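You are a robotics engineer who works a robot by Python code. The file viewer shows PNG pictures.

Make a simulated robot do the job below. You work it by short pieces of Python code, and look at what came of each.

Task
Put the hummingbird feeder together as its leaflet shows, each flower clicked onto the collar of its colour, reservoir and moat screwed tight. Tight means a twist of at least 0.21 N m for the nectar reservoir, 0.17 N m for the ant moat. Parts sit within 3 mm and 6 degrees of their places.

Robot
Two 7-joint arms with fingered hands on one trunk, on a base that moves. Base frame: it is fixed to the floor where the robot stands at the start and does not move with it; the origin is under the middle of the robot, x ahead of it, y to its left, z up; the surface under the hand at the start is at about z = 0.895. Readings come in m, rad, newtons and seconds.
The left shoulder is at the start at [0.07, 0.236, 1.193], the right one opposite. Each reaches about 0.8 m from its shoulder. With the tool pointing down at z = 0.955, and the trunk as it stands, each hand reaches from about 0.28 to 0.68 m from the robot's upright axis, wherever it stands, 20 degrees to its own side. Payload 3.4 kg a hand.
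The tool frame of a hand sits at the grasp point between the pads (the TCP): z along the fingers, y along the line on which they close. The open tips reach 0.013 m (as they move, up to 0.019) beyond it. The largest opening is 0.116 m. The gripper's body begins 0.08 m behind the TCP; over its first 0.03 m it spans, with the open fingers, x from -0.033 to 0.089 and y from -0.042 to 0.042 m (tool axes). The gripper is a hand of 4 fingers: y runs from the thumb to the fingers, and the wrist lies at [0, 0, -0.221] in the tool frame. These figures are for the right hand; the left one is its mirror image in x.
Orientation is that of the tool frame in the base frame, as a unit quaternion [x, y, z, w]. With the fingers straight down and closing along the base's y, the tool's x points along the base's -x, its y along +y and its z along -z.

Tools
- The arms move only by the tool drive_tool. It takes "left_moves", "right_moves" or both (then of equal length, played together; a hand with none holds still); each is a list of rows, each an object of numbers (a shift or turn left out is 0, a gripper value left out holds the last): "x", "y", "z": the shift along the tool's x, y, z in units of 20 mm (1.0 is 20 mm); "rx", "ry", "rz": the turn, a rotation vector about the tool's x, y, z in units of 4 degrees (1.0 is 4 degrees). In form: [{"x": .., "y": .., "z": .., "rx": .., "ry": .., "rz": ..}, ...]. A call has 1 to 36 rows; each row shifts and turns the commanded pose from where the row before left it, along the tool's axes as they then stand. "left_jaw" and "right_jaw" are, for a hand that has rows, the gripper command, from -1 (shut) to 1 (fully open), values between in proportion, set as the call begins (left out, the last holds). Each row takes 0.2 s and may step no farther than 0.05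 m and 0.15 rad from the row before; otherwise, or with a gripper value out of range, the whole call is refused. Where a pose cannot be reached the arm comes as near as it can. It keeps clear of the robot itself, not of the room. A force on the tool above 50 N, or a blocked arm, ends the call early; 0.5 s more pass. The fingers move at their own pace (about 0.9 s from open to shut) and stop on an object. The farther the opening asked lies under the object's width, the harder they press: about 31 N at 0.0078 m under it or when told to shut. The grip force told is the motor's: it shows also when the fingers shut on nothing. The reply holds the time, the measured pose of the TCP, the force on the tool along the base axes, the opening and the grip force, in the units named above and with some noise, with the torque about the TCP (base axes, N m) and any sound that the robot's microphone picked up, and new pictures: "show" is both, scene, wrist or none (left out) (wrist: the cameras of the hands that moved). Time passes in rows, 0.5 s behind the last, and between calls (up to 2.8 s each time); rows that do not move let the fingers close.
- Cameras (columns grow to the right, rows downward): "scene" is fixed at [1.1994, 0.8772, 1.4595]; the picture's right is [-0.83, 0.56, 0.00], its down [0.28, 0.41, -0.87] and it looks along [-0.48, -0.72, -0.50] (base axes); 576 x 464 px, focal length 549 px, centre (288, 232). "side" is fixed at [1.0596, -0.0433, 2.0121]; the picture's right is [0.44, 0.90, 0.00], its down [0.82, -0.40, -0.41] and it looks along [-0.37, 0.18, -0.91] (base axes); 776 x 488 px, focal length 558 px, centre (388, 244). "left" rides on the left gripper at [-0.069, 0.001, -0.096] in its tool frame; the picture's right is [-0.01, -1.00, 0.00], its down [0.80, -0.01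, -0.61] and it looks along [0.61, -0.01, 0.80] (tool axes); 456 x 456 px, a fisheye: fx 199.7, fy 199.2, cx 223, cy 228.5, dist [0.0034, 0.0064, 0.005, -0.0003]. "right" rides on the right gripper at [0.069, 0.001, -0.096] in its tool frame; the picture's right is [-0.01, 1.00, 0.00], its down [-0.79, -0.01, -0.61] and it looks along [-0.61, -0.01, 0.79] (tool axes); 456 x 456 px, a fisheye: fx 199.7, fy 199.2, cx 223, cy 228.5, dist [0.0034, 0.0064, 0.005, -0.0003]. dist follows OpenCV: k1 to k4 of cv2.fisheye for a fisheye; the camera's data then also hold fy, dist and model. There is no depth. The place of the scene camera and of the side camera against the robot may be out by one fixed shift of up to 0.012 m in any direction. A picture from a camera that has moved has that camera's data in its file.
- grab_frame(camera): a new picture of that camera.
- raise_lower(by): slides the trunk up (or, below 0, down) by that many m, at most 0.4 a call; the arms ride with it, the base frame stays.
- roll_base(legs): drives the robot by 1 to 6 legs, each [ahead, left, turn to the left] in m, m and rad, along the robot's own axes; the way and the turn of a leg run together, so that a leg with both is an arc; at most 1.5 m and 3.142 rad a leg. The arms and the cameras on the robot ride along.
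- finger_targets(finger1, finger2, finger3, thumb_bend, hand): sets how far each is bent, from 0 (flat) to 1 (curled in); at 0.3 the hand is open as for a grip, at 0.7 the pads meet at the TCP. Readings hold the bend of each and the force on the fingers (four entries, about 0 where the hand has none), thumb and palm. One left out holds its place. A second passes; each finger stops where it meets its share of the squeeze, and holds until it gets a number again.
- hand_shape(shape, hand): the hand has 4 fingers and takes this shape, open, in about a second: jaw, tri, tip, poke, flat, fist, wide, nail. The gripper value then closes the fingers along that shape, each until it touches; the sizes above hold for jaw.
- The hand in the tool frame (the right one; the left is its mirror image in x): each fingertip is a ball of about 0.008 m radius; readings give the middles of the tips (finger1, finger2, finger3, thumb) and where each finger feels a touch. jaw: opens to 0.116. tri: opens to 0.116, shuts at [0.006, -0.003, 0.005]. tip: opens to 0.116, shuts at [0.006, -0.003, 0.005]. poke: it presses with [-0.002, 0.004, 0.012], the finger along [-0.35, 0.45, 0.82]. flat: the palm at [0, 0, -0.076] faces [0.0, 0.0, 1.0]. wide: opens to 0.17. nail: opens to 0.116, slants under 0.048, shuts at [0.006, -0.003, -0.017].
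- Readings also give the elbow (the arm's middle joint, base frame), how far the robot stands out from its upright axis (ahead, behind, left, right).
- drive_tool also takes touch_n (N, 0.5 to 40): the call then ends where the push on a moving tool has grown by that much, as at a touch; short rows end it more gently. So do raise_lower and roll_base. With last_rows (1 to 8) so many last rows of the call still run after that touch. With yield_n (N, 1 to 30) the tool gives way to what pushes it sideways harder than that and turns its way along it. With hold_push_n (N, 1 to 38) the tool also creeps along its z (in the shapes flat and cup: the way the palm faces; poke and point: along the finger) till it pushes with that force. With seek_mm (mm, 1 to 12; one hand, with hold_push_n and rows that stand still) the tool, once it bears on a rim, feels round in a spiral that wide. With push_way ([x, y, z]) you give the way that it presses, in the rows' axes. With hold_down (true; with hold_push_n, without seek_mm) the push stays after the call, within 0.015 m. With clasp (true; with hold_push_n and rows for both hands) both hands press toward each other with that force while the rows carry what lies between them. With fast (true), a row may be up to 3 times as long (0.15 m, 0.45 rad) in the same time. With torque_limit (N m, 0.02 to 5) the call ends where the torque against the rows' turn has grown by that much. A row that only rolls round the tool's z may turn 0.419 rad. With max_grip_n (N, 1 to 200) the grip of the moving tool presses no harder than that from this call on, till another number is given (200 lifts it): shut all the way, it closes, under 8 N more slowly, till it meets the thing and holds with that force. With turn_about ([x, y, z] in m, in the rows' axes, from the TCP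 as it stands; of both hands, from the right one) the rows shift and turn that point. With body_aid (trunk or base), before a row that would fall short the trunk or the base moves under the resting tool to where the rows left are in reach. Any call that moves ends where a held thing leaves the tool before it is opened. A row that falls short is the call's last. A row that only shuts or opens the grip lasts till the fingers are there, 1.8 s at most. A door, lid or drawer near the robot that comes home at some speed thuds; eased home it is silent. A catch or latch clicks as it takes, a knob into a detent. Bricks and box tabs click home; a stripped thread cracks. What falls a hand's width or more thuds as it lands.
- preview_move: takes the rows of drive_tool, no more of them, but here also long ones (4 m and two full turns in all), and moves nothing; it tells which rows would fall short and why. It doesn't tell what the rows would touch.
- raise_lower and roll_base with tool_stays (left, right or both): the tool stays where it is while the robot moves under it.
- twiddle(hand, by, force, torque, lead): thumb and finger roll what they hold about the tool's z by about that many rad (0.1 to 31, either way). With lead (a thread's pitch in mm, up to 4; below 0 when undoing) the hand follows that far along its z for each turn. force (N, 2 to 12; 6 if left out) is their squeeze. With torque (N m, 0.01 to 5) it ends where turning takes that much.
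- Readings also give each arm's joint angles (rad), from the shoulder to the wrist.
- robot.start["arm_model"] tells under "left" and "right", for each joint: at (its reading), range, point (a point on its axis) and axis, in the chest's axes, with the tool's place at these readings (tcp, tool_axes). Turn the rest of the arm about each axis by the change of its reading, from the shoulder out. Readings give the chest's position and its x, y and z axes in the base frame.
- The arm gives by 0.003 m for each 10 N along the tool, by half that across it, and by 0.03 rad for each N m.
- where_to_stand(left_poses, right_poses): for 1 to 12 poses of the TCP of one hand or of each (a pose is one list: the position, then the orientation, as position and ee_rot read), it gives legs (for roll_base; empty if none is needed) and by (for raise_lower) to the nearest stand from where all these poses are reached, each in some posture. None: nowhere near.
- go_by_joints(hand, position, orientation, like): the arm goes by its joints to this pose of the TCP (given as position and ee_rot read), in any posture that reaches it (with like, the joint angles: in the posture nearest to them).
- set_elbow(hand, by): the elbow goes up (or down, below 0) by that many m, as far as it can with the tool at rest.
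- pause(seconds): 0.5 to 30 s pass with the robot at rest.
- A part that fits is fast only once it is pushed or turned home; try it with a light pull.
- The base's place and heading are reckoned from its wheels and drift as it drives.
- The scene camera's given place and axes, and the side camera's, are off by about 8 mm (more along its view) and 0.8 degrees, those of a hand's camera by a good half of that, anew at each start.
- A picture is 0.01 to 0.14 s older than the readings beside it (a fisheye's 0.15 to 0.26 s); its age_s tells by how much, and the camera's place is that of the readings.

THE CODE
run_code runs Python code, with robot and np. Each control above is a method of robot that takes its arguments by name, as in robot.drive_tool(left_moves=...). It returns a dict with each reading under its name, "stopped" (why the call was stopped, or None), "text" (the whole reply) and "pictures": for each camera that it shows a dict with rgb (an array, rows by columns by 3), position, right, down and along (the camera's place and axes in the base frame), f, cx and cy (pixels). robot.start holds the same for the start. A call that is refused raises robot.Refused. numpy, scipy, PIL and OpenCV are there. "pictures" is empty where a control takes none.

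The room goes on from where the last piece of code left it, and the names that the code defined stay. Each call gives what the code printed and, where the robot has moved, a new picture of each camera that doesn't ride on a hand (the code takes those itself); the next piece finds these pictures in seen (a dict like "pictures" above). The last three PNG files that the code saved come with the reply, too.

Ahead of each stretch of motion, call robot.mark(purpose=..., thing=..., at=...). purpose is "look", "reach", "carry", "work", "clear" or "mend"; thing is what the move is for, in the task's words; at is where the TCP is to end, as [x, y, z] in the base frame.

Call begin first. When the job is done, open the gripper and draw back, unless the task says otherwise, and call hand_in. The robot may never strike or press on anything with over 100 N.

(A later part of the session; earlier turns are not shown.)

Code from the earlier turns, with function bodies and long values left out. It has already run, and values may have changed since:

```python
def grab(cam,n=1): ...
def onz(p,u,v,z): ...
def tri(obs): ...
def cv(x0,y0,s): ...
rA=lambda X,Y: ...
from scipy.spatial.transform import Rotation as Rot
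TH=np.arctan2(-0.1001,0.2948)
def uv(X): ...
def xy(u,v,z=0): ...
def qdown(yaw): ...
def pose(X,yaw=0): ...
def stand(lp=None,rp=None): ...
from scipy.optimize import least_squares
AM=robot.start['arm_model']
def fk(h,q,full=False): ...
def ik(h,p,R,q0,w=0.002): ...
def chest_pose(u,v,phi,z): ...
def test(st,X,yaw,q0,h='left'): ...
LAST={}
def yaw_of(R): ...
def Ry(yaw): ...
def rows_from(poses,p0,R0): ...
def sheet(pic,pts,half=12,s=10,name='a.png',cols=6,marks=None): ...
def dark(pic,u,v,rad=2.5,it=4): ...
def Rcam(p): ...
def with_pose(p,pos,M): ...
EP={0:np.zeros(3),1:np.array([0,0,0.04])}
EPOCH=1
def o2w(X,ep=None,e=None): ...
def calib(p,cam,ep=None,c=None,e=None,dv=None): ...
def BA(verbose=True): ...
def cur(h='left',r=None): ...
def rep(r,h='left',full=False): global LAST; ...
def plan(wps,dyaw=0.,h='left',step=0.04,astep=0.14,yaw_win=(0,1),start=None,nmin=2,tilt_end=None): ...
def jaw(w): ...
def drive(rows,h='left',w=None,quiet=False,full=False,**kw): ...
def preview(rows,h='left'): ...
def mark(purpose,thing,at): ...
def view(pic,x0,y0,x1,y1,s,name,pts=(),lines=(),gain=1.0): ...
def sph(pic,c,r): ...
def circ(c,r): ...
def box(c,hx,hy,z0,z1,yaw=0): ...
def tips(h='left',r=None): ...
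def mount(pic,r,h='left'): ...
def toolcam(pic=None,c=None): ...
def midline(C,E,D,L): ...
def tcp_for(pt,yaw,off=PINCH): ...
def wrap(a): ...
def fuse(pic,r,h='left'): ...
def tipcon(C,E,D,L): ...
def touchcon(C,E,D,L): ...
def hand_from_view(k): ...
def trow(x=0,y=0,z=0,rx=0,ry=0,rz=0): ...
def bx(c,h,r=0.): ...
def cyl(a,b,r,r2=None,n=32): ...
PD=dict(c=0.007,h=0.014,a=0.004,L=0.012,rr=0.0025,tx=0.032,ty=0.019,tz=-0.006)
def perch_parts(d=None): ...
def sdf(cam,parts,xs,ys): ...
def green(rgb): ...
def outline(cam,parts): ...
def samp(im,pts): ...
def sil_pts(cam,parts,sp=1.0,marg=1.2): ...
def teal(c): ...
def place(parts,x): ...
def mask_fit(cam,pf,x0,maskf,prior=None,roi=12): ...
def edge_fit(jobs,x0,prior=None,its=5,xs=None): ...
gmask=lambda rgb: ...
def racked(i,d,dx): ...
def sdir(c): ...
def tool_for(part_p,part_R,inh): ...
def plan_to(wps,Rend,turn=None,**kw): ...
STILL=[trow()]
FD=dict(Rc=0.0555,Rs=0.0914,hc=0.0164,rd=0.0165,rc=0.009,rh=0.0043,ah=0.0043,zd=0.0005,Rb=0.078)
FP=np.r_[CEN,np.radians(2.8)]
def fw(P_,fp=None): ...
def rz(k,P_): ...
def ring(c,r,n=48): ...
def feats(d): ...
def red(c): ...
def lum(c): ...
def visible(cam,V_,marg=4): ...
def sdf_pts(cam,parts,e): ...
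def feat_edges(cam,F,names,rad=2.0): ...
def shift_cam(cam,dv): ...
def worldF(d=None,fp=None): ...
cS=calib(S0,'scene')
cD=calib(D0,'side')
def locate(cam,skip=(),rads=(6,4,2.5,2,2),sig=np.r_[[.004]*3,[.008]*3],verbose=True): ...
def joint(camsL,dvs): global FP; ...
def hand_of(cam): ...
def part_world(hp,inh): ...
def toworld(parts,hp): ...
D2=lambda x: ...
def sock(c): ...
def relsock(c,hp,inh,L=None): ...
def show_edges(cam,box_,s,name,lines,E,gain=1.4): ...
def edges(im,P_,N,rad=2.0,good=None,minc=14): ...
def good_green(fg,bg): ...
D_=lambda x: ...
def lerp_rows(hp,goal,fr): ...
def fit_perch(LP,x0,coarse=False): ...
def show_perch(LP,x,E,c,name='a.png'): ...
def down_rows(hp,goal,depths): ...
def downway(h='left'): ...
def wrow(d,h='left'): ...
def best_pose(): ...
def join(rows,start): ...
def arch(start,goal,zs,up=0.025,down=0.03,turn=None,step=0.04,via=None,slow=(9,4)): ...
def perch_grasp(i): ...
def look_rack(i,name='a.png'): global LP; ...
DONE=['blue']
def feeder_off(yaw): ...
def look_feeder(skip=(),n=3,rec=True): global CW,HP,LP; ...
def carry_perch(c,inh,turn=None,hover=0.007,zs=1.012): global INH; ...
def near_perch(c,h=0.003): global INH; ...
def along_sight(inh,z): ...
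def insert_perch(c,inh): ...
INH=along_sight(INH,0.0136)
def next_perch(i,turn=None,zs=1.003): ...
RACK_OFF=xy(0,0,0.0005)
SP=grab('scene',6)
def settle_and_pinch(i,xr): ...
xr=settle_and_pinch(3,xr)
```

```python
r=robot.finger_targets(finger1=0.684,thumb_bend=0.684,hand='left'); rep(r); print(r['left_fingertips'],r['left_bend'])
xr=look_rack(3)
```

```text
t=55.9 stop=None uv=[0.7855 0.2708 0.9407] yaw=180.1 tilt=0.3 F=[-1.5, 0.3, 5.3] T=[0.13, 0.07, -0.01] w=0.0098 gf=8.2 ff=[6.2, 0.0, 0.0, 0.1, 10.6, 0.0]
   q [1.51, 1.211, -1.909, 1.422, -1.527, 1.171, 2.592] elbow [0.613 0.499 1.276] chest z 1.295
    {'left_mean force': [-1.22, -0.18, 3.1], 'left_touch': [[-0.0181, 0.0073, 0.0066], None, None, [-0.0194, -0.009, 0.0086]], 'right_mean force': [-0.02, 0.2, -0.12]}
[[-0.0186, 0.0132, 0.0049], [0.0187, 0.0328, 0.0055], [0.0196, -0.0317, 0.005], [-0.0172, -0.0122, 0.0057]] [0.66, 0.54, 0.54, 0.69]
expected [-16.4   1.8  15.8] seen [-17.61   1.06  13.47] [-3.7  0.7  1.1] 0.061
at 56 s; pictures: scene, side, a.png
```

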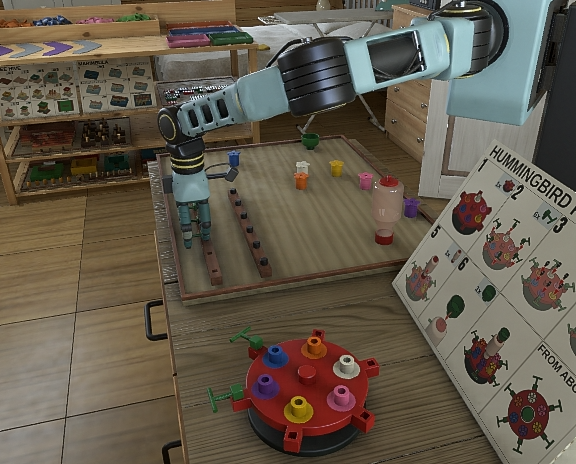

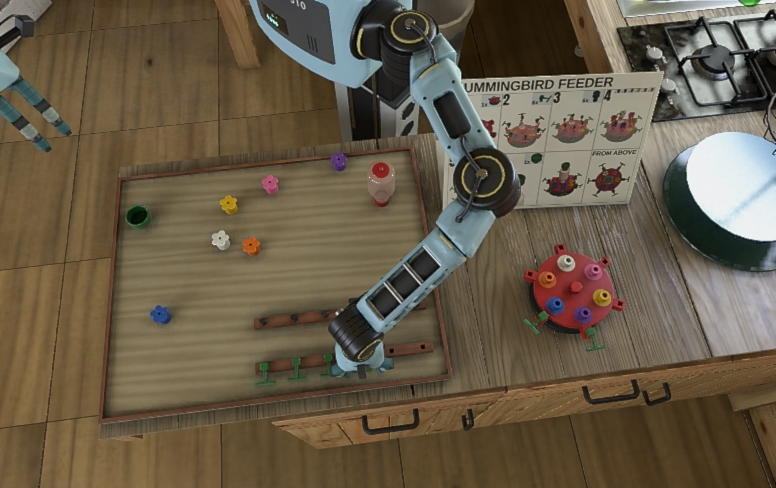

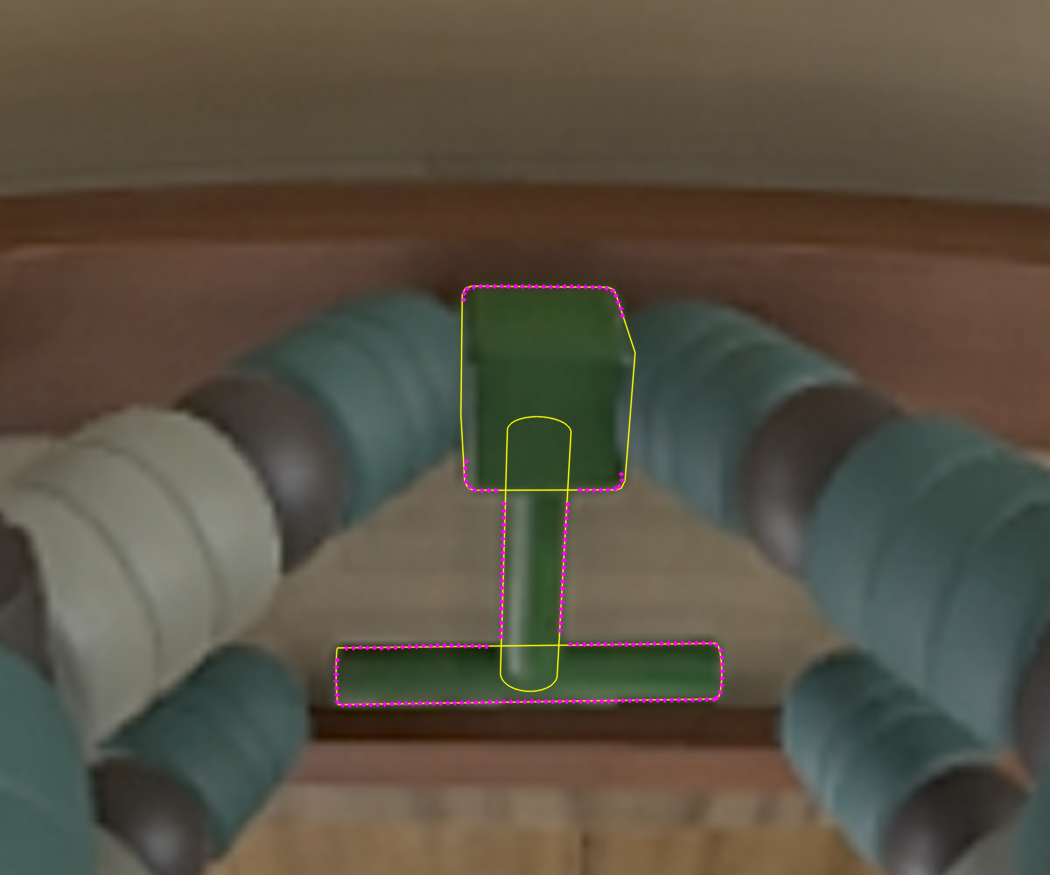

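```python
def best_pose():
    pic=robot.grab_frame(camera='left')['pictures']['left']
    p,R=hand_of(calib(fuse(pic,LAST),'left')); F=np.array(LAST['left_contact_force'])
    if np.linalg.norm(F)>2: p=p-F*np.array([.00018,.00018,.00035])
    return p,R
carry_perch('yellow',np.r_[-0.0178,0.0005,0.014,np.radians([0,1,1.5])],hover=0.006,zs=1.015)
```

```text
25 rows
t=61.0 stop=None uv=[0.7471 0.81   0.9782] yaw=-115.7 tilt=0.9 F=[-0.4, 0.4, 0.4] T=[0.0, 0.02, -0.02] w=0.0103 gf=5.9 ff=[5.6, 0.0, 0.0, 0.0, 5.5, 0.0]
   q [1.92, 1.962, -2.028, 0.641, -1.531, 1.396, 2.21] elbow [0.493 0.647 1.258] chest z 1.295
    {'left_mean force': [-0.06, -0.73, -0.9], 'left_touch': [[-0.0176, 0.0058, 0.0058], None, None, [-0.0187, -0.0079, 0.0062]], 'right_mean force': [0.25, 0.3, 0.05], "left joints allow a turn about the tool's z of": [5.061, -0.698]}
seen-read mm [-0.9588 -3.256  -0.8709] deg [ 0.02  0.09 -0.02] | vs picture pose [-1.0317 -2.3017 -0.9256]
in hand [-17.53  -0.45  13.28] [-9.41 -1.22  4.09] med 0.065 182
tip in socket frame (out, side, down) mm [-1.09  4.3  -4.36] block [ -0.53   1.9  -18.75] rot deg [-9.49 -1.99  2.52]
at 61 s; pictures: scene, side, a.png
```

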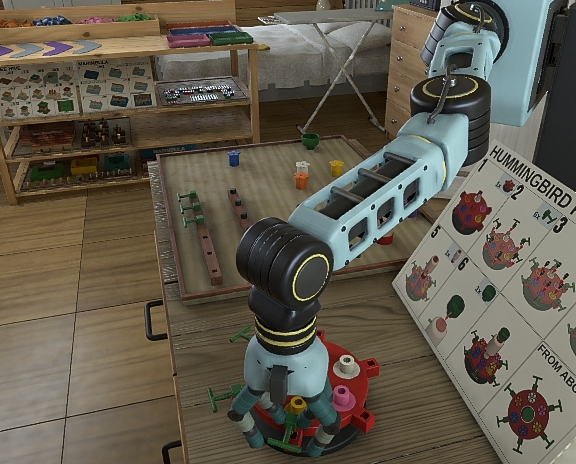

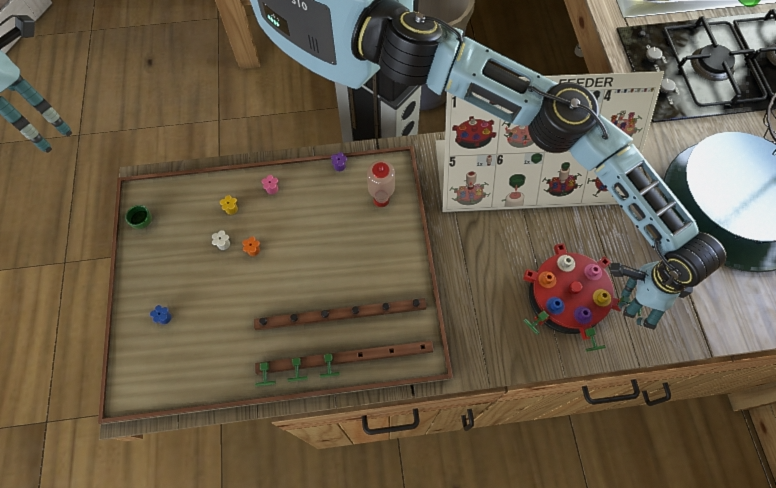

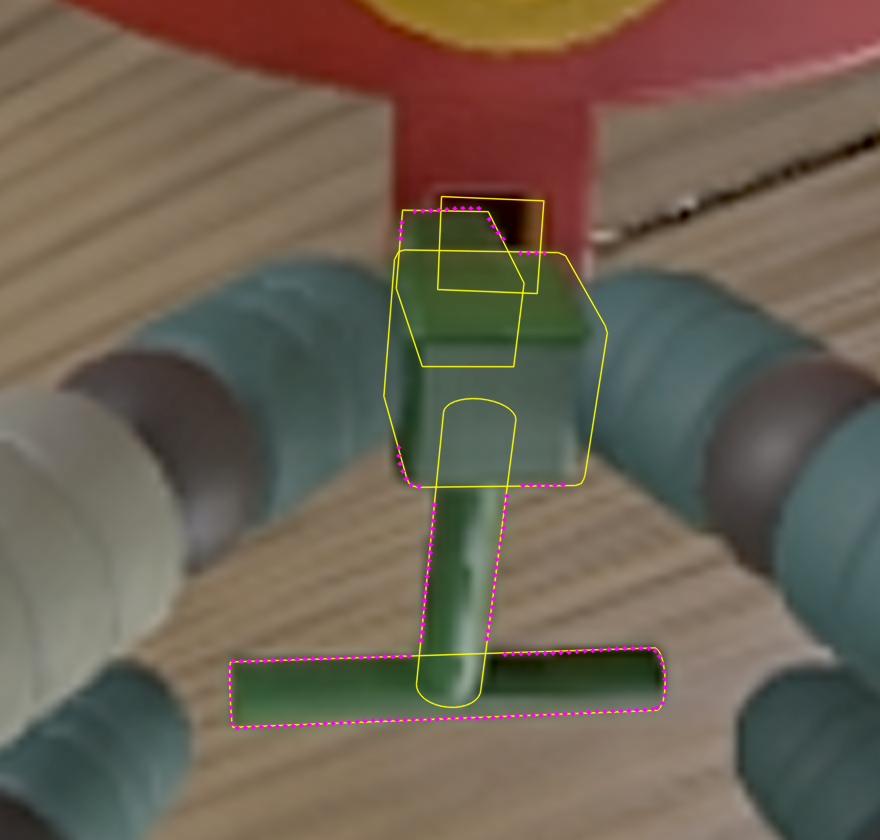

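```python
sp,sR=sock('yellow'); goal=tool_for(sp+[0,0,-0.002],sR,INH)
rr=preview(lerp_rows(HP,goal,[(.3,0),(.7,0),(1,0),(1,.5),(1,1)]))
if 'every row is in reach' in rr['text']:
    goal=tool_for(sp+[0,0,PD['L']+0.003],sR,INH)
    r=drive(lerp_rows(HP,goal,[(.25,0),(.6,.1),(.9,.3),(1,.6),(1,1)])+STILL*2)
    look_feeder(skip=['sock_'+k for k in DONE+['yellow']]); INH,E=fit_perch(LP,INH); relsock('yellow',HP,INH); show_perch(LP,INH,E,'yellow')
```

```text
5 rows: every row is in reach
left fingertips at the last pose, as now bent (base frame): [[0.97, 0.485, 0.951], [1.01, 0.499, 0.949], [0.964, 0.542, 0.959], [0.953, 0.504, 0.953]]
t=62.5 stop=None uv=[0.7489 0.8099 0.9779] yaw=-113.3 tilt=9.1 F=[0.1, 0.6, 0.1] T=[-0.01, 0.01, 0.01] w=0.0103 gf=5.2 ff=[5.6, 0.0, 0.0, 0.0, 5.6, 0.0]
   q [1.974, 1.829, -2.239, 0.527, -1.518, 1.424, 2.288] elbow [0.52  0.628 1.261] chest z 1.2949
    {'left_mean force': [0.6, -0.11, 0.07], 'left_touch': [[-0.0185, 0.0062, 0.0057], None, None, [-0.0175, -0.0086, 0.0061]], 'right_mean force': [0.01, -0.41, 0.11], "left joints allow a turn about the tool's z of": [5.236, -0.698]}
seen-read mm [-2.1683 -3.4136 -0.7869] deg [ 0.07 -0.08  0.07] | vs picture pose [-1.8542 -3.057  -0.3431]
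in hand [-17.45  -0.46  13.47] [-9.06 -1.31  4.11] med 0.063 185
tip in socket frame (out, side, down) mm [ 0.45  0.57 -2.71] block [  0.44   0.58 -17.31] rot deg [ 0.03  0.04 -0.06]
at 63 s; pictures: scene, side, a.png
```

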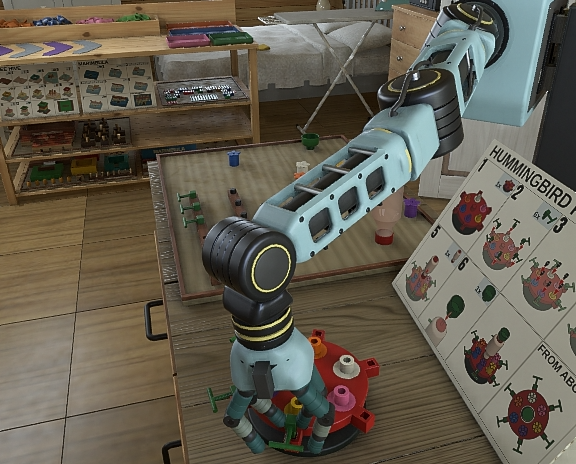

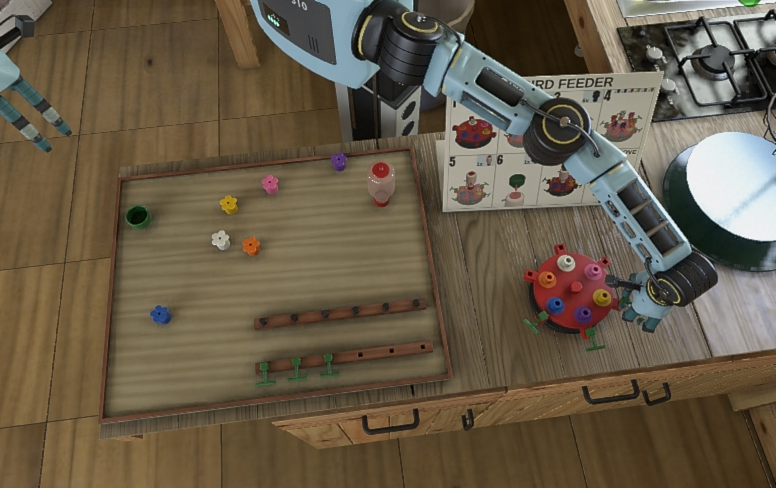

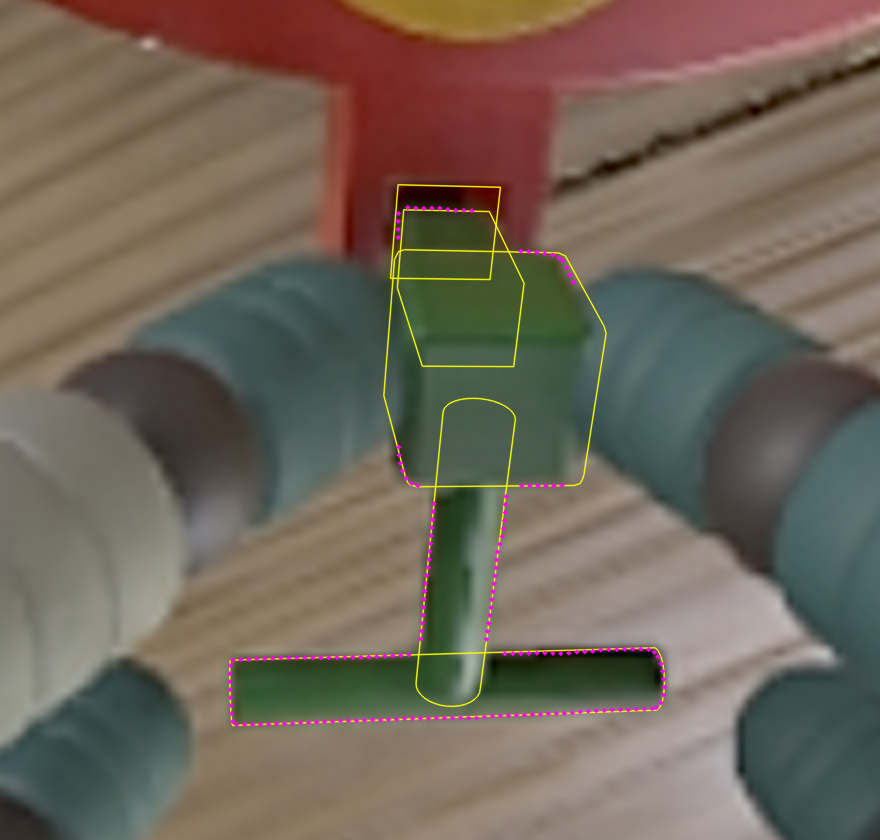

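```python
def insert_perch(c,inh):
    sp,sR=sock(c); goal=tool_for(sp,sR,inh); Lm=PD['L']*1000
    h0=(HP[0]-goal[0])[2]*1000
    ds=[d for d in (Lm+5,Lm+2.5) if d<h0-0.5] or [h0-0.5]
    ds+=[Lm+.8,Lm-.8,Lm-2.6,Lm-5,6.5,3.5,1.5,0.2,-0.3]
    mark('work','perch',goal[0])
    r=drive(down_rows(HP,goal,ds)+STILL,touch_n=5)
    look_feeder(skip=['sock_'+k for k in DONE+[c]],rec=False); x,E=fit_perch(LP,inh); relsock(c,HP,x); show_perch(LP,x,E,c)
    sp,sR=sock(c); return x,(sR.inv().apply(part_world(HP,x)[0]-sp)*1000)
xi,off=insert_perch('yellow',INH)
```

```text
t=65.4 stop=None uv=[0.7456 0.8093 0.9614] yaw=-113.3 tilt=9.0 F=[-1.6, -0.4, 3.1] T=[-0.04, 0.05, -0.02] w=0.0107 gf=3.2 ff=[2.5, 0.1, 0.0, 0.0, 3.8, 0.0]
   q [2.276, 1.813, -2.492, 0.412, -1.564, 1.412, 2.236] elbow [0.531 0.619 1.249] chest z 1.2956
    {'left_touch': [[-0.0178, 0.0072, 0.0056], None, None, [-0.0181, -0.0072, 0.0064]], "left joints allow a turn about the tool's z of": [5.236, -0.698]}
seen-read mm [ 0.5635 -3.6915 -0.3186] deg [0.13 0.02 0.08] | vs picture pose [ 1.0077 -4.0512  0.1654]
in hand [-17.11  -0.85  13.35] [-9.96  0.89  4.03] med 0.077 176
tip in socket frame (out, side, down) mm [ 0.74 -0.12 13.11] block [ 0.21 -0.32 -1.48] rot deg [-0.78  2.11  0.06]
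at 65 s; pictures: scene, side, a.png
```

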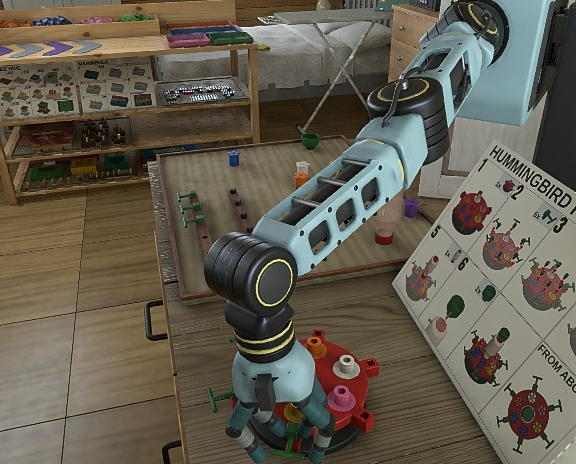

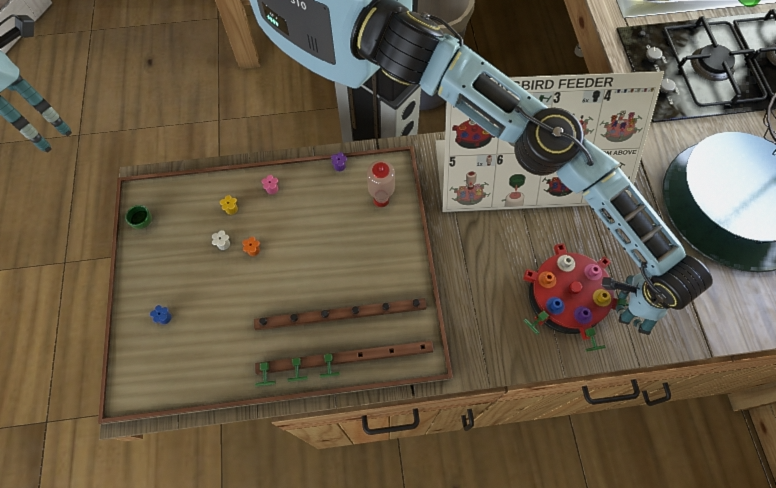

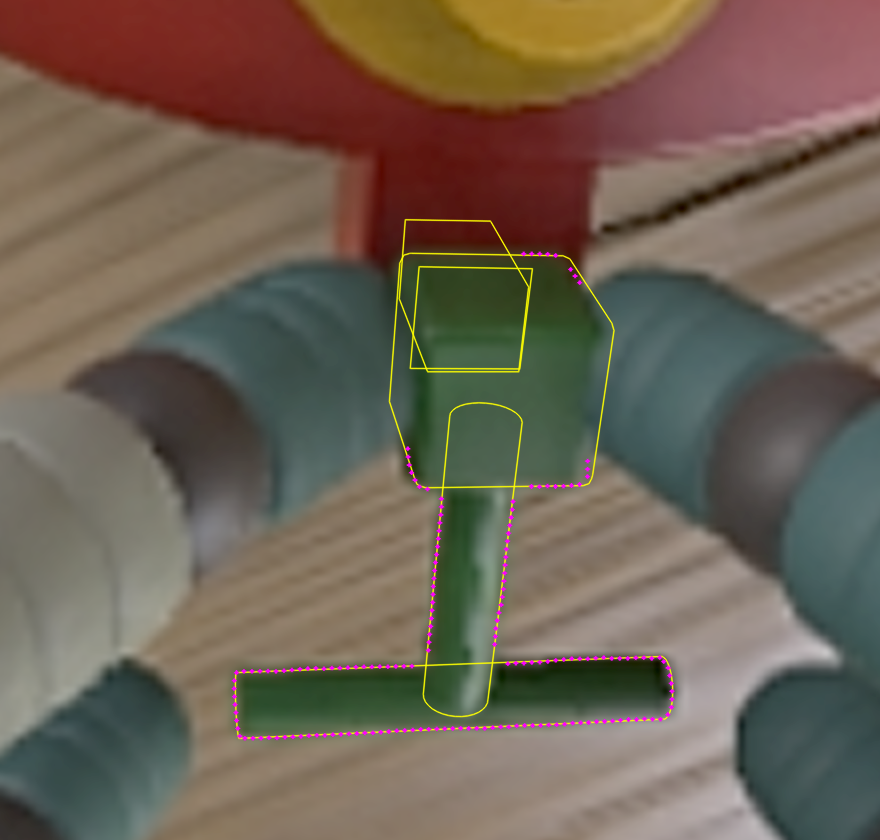

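```python
DONE.append('yellow')
def next_perch(i,turn=None,zs=1.003,check=True):
    st=best_pose(); g=perch_grasp(i); g=(g[0]+RACK_OFF,g[1])
    rows=STILL*2+arch(st,g,zs,up=0.025,down=0.03,turn=turn)+STILL; print(len(rows),'rows')
    if check and len(rows)<=36: assert 'every row is in reach' in preview(rows)['text']
    mark('reach','perch',g[0]); w=0.046
    while len(rows)>36:
        drive(rows[:len(rows)-30],w=w); rows=rows[len(rows)-30:]; w=None
    r=drive(rows,w=w)
    return look_rack(i)
RACK_OFF=xy(0,0,0.0012)
xr=next_perch(2,zs=1.01)
def feeder_shift(skip=()):
    SP=grab('scene',6); c=calib(SP,'scene'); d=FD; F0=feats(FD); names=[n for n in F0 if not any(n.startswith(s) for s in skip)]
    E=feat_edges(c,worldF(),names,1.6)
    def res(x):
        fp=FP+[x[0],x[1],0,x[2]]; return np.concatenate([sdf_pts(c,[fw(V_,fp) for V_ in F0[n]],e)/.3 for n,e in E.items()])
    s=least_squares(res,np.zeros(3),loss='cauchy',x_scale=[1e-3,1e-3,.01]); print('feeder shift mm',uv(np.r_[s.x[:2],0])[:2]*1000,'deg',np.degrees(s.x[2]).round(2)); return c,s.x
c,_=feeder_shift(['sock'])
view(c,185,305,405,464,6,'b.png',gain=1.3,lines=[l for k in DONE for l in outline(cS,toworld(perch_parts(),sock(k)))]);
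```

```text
27 rows
27 rows: every row is in reach
left fingertips at the last pose, as now bent (base frame): [[0.786, -0.08, 0.937], [0.815, -0.111, 0.936], [0.837, -0.051, 0.936], [0.796, -0.056, 0.934]]
t=71.0 stop=None uv=[0.7886 0.2067 0.9408] yaw=180.2 tilt=0.4 F=[0.1, -0.1, -0.4] T=[-0.02, 0.02, -0.01] w=0.0464 gf=0.1 ff=[0.1, 0.1, 0.0, 0.1, 0.0, 0.0]
   q [1.555, 0.995, -1.976, 1.269, -1.445, 1.169, 2.637] elbow [0.625 0.44  1.282] chest z 1.2937
    {"left joints allow a turn about the tool's z of": [5.585, -0.349]}
expected [-19.6  -0.8  16.3] seen [-21.06  -1.56  17.85] [-0.1 -0.5  0.2] 0.058
feeder shift mm [ 0.0133 -0.0082] deg -0.02
at 71 s; pictures: scene, side, a.png, b.png
```

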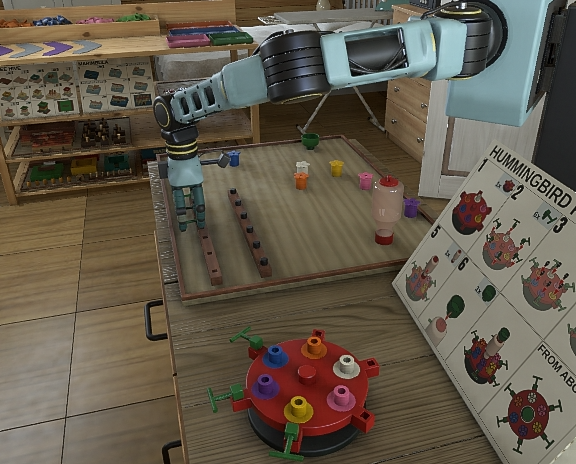

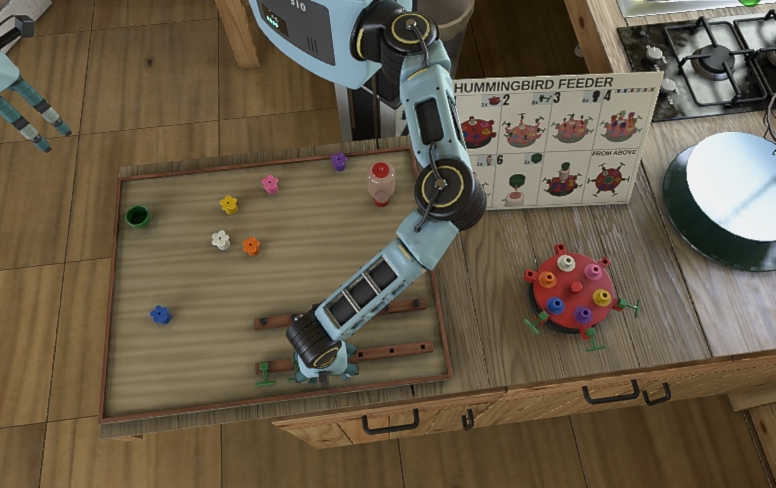

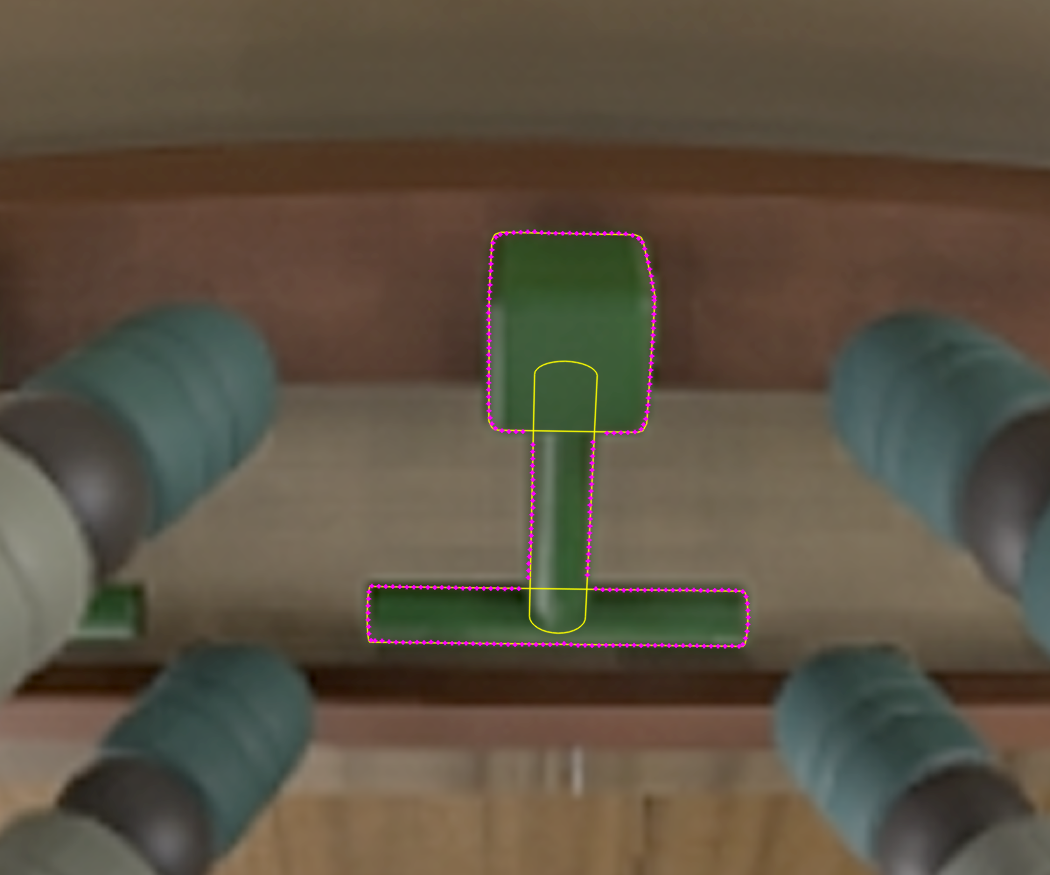

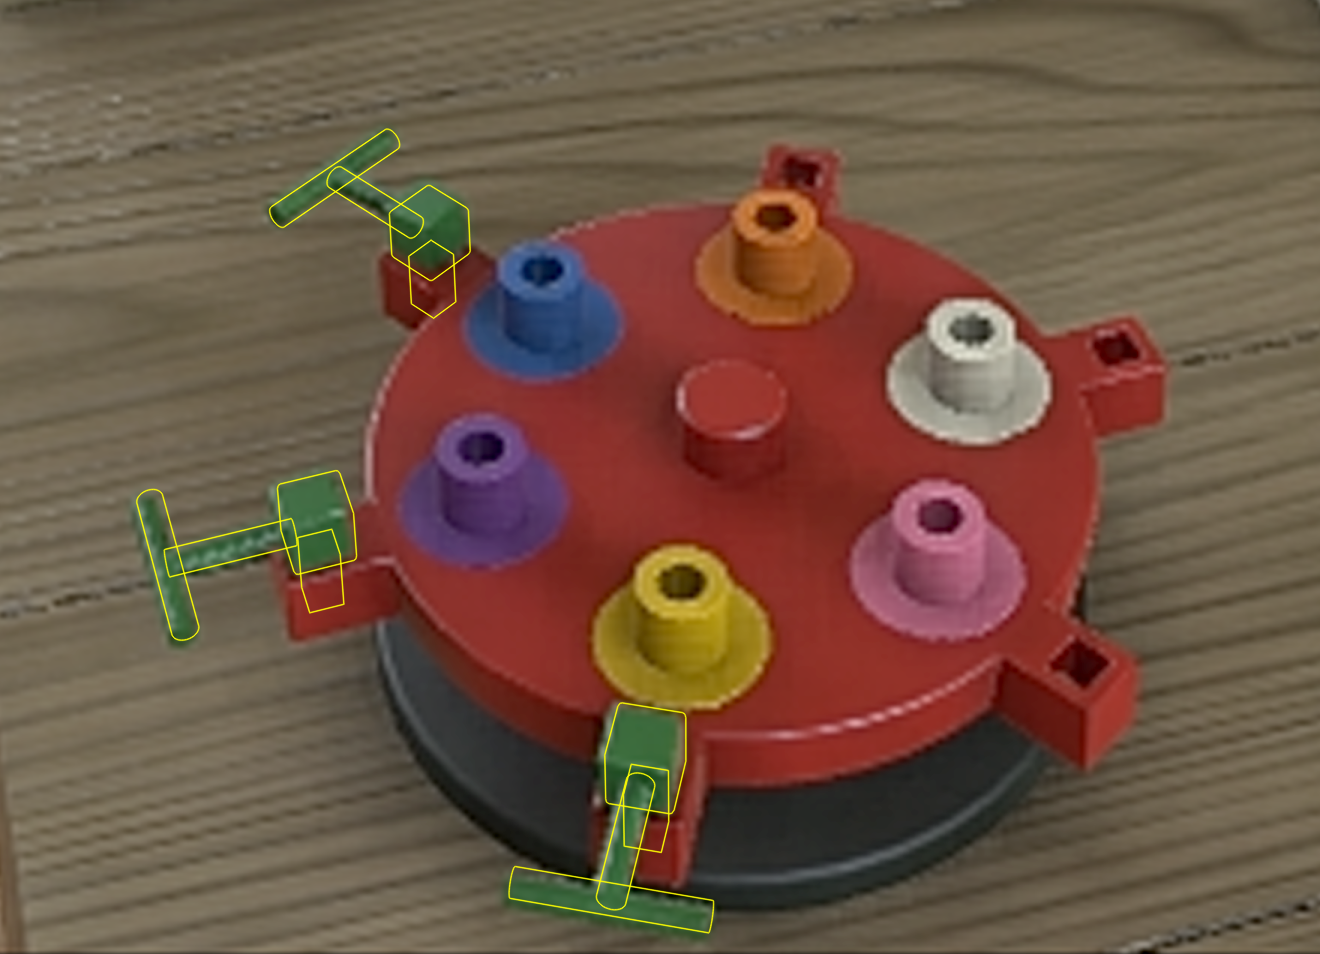

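```python
def chest_now():
    x,y,h=LAST['robot x, y, heading']; return o2w([x,y,LAST['chest position'][2]]),Rot.from_euler('z',h+EP[EPOCH][2]).as_matrix()
c,Rc=chest_now(); sh=c+Rc@np.array(AM['left']['point'][1]); print('shoulder',uv(sh),'phi',np.degrees(np.arctan2(Rc[1,0],Rc[0,0])-TH))
A=uv(tri([(cD,447,80),(cS,494,138)])[0]); B=uv(tri([(cD,443,211),(cS,391.5,283)])[0]); print(A,B)
def leaf_dist(P_):
    q=uv(P_); a=np.array([A[0],A[2]]); b=np.array([B[0],B[2]]); p=q[[0,2]]; t=np.clip((p-a)@(b-a)/((b-a)@(b-a)),0,1)
    return float(np.hypot(np.linalg.norm(p-a-t*(b-a)),max(0,A[1]-q[1])))
def elbow_ring(wrist,sh=sh,Rc=Rc):
    d=wrist-sh; L=np.linalg.norm(d); n=d/L; l1,l2=0.275,0.305; a=(L*L+l1*l1-l2*l2)/(2*L); r=np.sqrt(max(l1*l1-a*a,0))
    e1=np.cross([0,0,1],n); e1/=np.linalg.norm(e1); e2=np.cross(n,e1); out=[]
    for s in (-40,-20,0,15,30,50):
        e=sh+a*n+r*(e1*np.cos(np.radians(s))+e2*np.sin(np.radians(s))); u_=Rc.T@(e-sh)/l1
        j2=np.arcsin(u_[1]) if u_[0]>0 else np.pi-np.arcsin(u_[1])
        out.append(f"{s}: z{e[2]:.2f} j2 {j2:.2f} d{leaf_dist(e):.2f}")
    return ' | '.join(out)
for k in ['blue','orange','white','pink']:
    sp,sR=sock(k); p,R=tool_for(sp,sR,np.r_[-0.018,0,0.0135,0,0,0]); print(k,elbow_ring(p+[0,0,0.221]))
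```

```text
shoulder [0.3509 0.4184 1.2941] phi -46.422513670318416
[0.319  0.4955 1.1589] [0.4675 0.485  0.901 ]
blue -40: z1.13 j2 2.27 d0.10 | -20: z1.18 j2 2.14 d0.13 | 0: z1.24 j2 2.01 d0.16 | 15: z1.29 j2 1.93 d0.20 | 30: z1.33 j2 1.88 d0.24 | 50: z1.37 j2 1.88 d0.29
orange -40: z1.11 j2 2.62 d0.00 | -20: z1.17 j2 2.50 d0.03 | 0: z1.24 j2 2.38 d0.09 | 15: z1.30 j2 2.29 d0.15 | 30: z1.35 j2 2.22 d0.21 | 50: z1.41 j2 2.16 d0.28
white -40: z1.11 j2 2.76 d0.04 | -20: z1.17 j2 2.71 d0.04 | 0: z1.24 j2 2.63 d0.09 | 15: z1.30 j2 2.55 d0.14 | 30: z1.35 j2 2.47 d0.19 | 50: z1.40 j2 2.36 d0.25
pink -40: z1.14 j2 2.45 d0.04 | -20: z1.19 j2 2.42 d0.05 | 0: z1.24 j2 2.37 d0.09 | 15: z1.28 j2 2.32 d0.13 | 30: z1.32 j2 2.25 d0.17 | 50: z1.36 j2 2.16 d0.22
at 71 s; pictures: none, as the robot has not moved
```

```python
def settle_and_pinch(i,xr):
    d=(xr[:3]-[-0.019,0.0003,0.0155])*1000
    if abs(d[0])>1.6 or abs(d[1])>1.0 or d[2]>1.2 or d[2]<-1.9:
        n=1 if np.abs(d).max()<4 else 2
        drive([trow(*(d/n))]*n)
    r=robot.finger_targets(finger1=0.683,thumb_bend=0.683,hand='left'); rep(r)
    ff=r['left_finger forces']; assert ff[0]>3.5 and ff[4]>3.5 and r['left_grip_width']>0.006
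    return look_rack(i,None)
xr=settle_and_pinch(2,xr)
def guess(xr): return np.r_[xr[0]+0.0005,0.0001,xr[2]+0.0004,np.radians([3.5,1.0,2.7])]
carry_perch('orange',guess(xr),hover=0.005,zs=1.005)
```

```text
t=71.9 stop=None uv=[0.7876 0.2069 0.9384] yaw=180.2 tilt=0.4 F=[0.0, -0.4, -0.2] T=[0.0, 0.0, 0.0] w=0.0464 gf=0.1 ff=[0.1, 0.1, 0.0, 0.0, 0.0, 0.1]
   q [1.552, 1.002, -1.977, 1.281, -1.45, 1.161, 2.642] elbow [0.627 0.44  1.28 ] chest z 1.2937
    {"left joints allow a turn about the tool's z of": [5.585, -0.349]}
t=73.2 stop=None uv=[0.7869 0.2056 0.9396] yaw=180.2 tilt=0.3 F=[-1.0, -1.9, 1.0] T=[-0.04, 0.04, 0.04] w=0.0105 gf=5.7 ff=[6.7, 0.0, 0.0, 0.0, 3.8, 0.0]
   q [1.552, 0.998, -1.976, 1.278, -1.449, 1.162, 2.641] elbow [0.625 0.441 1.279] chest z 1.2943
    {'left_mean force': [0.02, 0.12, 2.25], 'left_touch': [[-0.0178, 0.0078, 0.0089], None, None, [-0.0181, -0.0074, 0.0027]], 'right_mean force': [-0.2, 0.13, 0.14]}
expected [-17.8  -2.4  14.9] seen [-18.76  -1.17  12.14] [5.1 1.3 1.8] 0.074
25 rows
t=78.4 stop=None uv=[0.6457 0.6179 0.9793] yaw=65.1 tilt=3.8 F=[-0.5, 0.2, 1.0] T=[0.01, -0.02, 0.02] w=0.0076 gf=4.5 ff=[4.0, 0.1, 0.1, 0.0, 3.9, 0.0]
   q [1.665, 2.428, -1.888, 1.96, -1.766, 1.419, -0.052] elbow [0.37  0.688 1.27 ] chest z 1.2943
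    {'left_mean force': [-0.06, 0.2, 0.03], 'left_touch': [[-0.0187, 0.0034, 0.0051], None, None, [-0.0183, -0.0108, 0.0027]], 'right_mean force': [-0.15, 0.3, -0.06], "left joints allow a turn about the tool's z of": [2.967, -3.142]}
seen-read mm [-0.4764 -1.3693 -0.2623] deg [-0.3  -0.06  0.02] | vs picture pose [-2.3379 -0.7221  0.6818]
in hand [-18.97  -4.41  12.98] [ 2.31 -1.24  1.77] med 0.074 193
tip in socket frame (out, side, down) mm [-5.95 -3.4  -5.07] block [ -5.35  -3.65 -19.66] rot deg [-0.99 -2.36 -0.67]
at 78 s; pictures: scene, side, a.png
```

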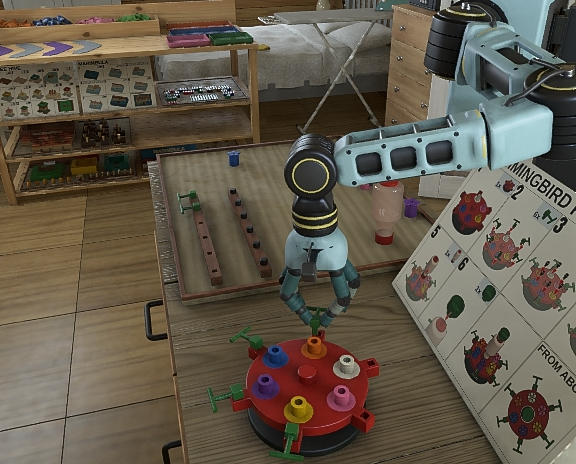

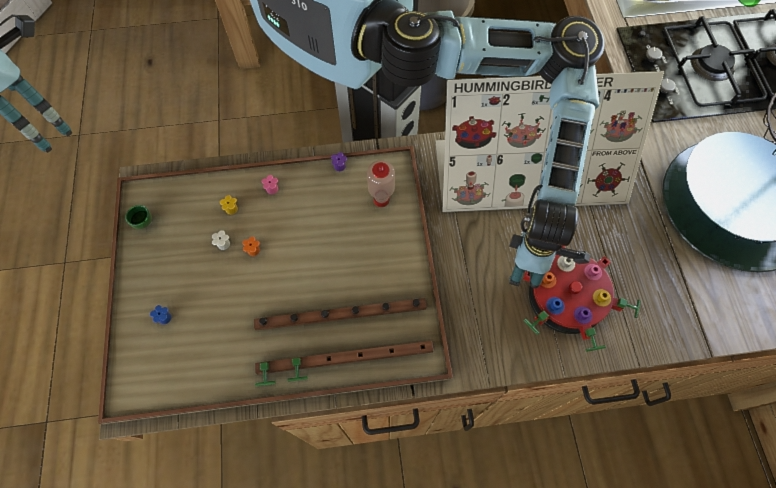

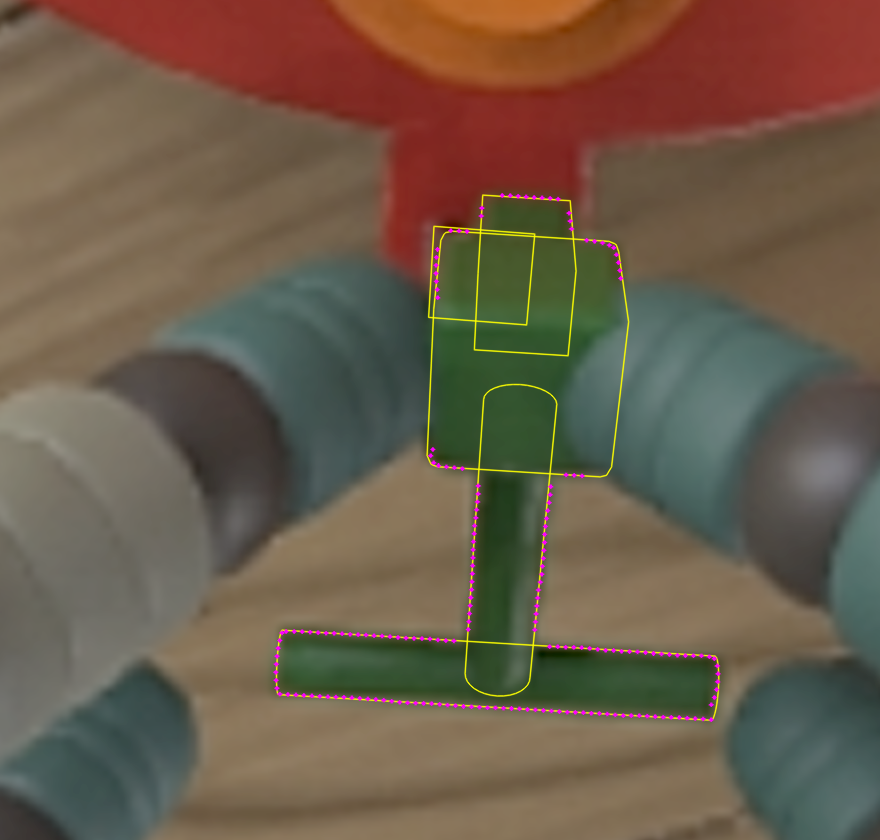

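```python
print(LAST['left_fingertips'],LAST['left_bend'])
near_perch('orange',h=0.0028)
```

```text
[[-0.0189, 0.009, 0.0051], [0.0183, 0.0307, 0.0053], [0.019, -0.0306, 0.0046], [-0.0179, -0.0126, 0.0017]] [0.69, 0.54, 0.54, 0.64]
t=79.5 stop=None uv=[0.6422 0.6154 0.9773] yaw=64.7 tilt=2.7 F=[-0.2, 0.1, 0.2] T=[0.0, -0.05, 0.01] w=0.0076 gf=4.1 ff=[3.8, 0.1, 0.1, 0.1, 3.9, 0.0]
   q [1.614, 2.436, -1.878, 1.955, -1.695, 1.372, -0.091] elbow [0.368 0.686 1.277] chest z 1.2939
    {'left_mean force': [0.14, 0.06, -0.05], 'left_touch': [[-0.0175, 0.0032, 0.0052], None, None, [-0.0188, -0.0111, 0.0028]], 'right_mean force': [0.18, 0.07, -0.6], "left joints allow a turn about the tool's z of": [2.793, -3.142]}
seen-read mm [-0.7856 -1.5555 -0.4361] deg [-0.25  0.09 -0.02] | vs picture pose [-1.353  -1.6748 -0.3951]
in hand [-19.11  -4.54  12.68] [ 2.08 -1.52  2.12] med 0.067 197
tip in socket frame (out, side, down) mm [-0.84 -0.39 -3.3 ] block [ -0.8   -0.49 -17.9 ] rot deg [-0.37 -0.17  0.18]
at 80 s; pictures: scene, side, a.png
```

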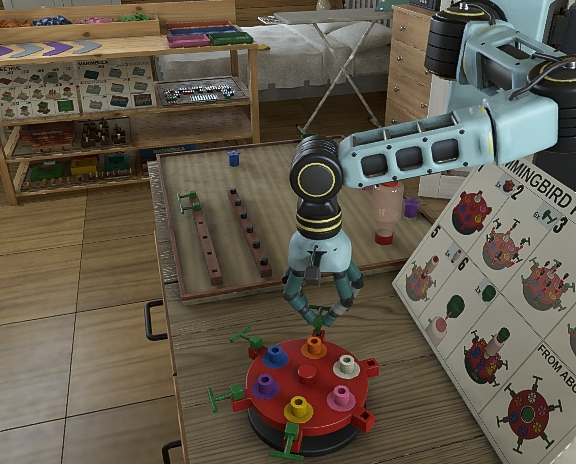

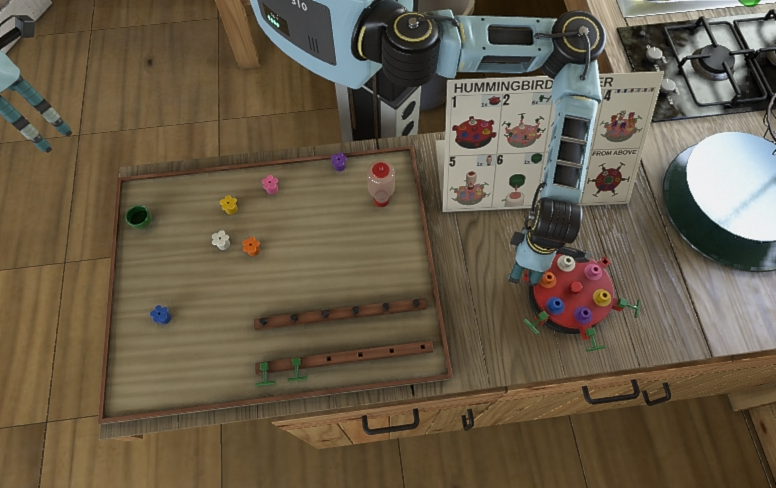

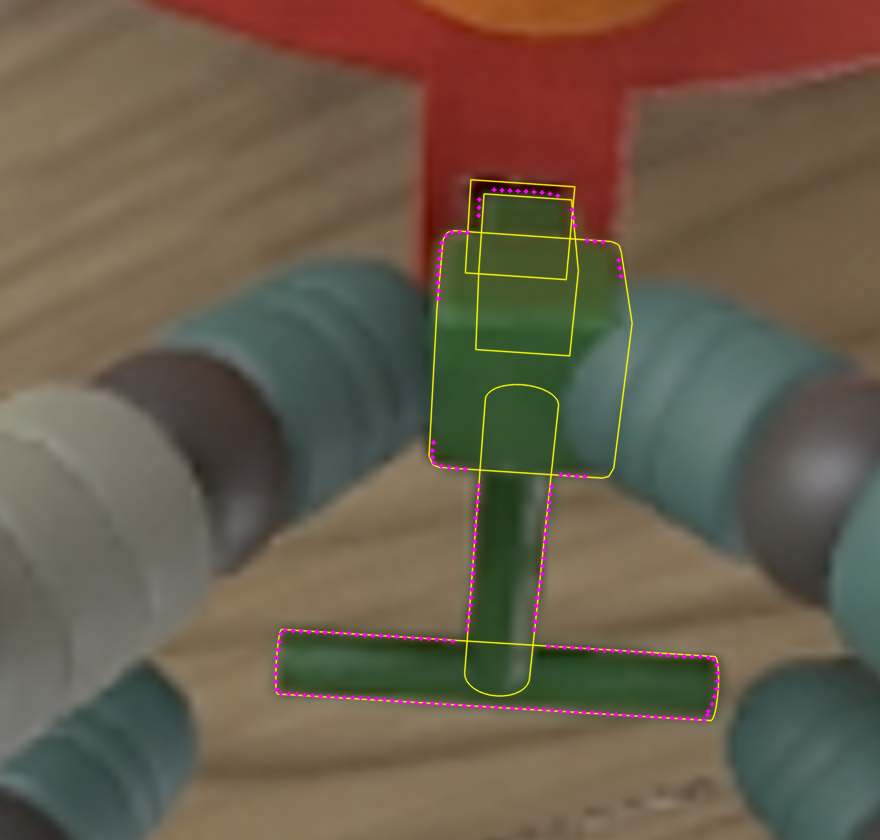

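```python
xi,off=insert_perch('orange',along_sight(INH,0.0131))
```

```text
t=82.5 stop=stopped in row 11 (left hand): the force on the tool changed by as much as was asked; the commanded pose now lies on the row's line, as far along as the tool got uv=[0.641  0.6146 0.9605] yaw=64.7 tilt=2.5 F=[0.6, 0.3, 0.9] T=[0.02, -0.02, 0.0] w=0.0075 gf=4.7 ff=[4.8, 0.0, 0.0, 0.0, 4.5, 0.1]
   q [1.58, 2.414, -1.929, 1.936, -1.686, 1.281, -0.089] elbow [0.372 0.693 1.283] chest z 1.2956
    {'left_touch': [[-0.0186, 0.0029, 0.0038], None, None, [-0.0175, -0.0111, 0.0027]], "left joints allow a turn about the tool's z of": [2.793, -3.142], 'stopped in row 11 (left hand)': "the force on the tool changed by as much as was asked; the commanded pose now lies on the row's line, as far along as the tool got"}
seen-read mm [-0.3371 -1.5297 -0.0964] deg [-0.25 -0.05  0.01] | vs picture pose [-0.702  -1.4478 -0.2232]
in hand [-18.52  -4.51  13.69] [ 1.34 -1.21  1.8 ] med 0.06 180
tip in socket frame (out, side, down) mm [ 1.29 -0.01 14.05] block [ 1.17 -0.14 -0.55] rot deg [-0.53  0.47 -0.17]
at 82 s; pictures: scene, side, a.png
```

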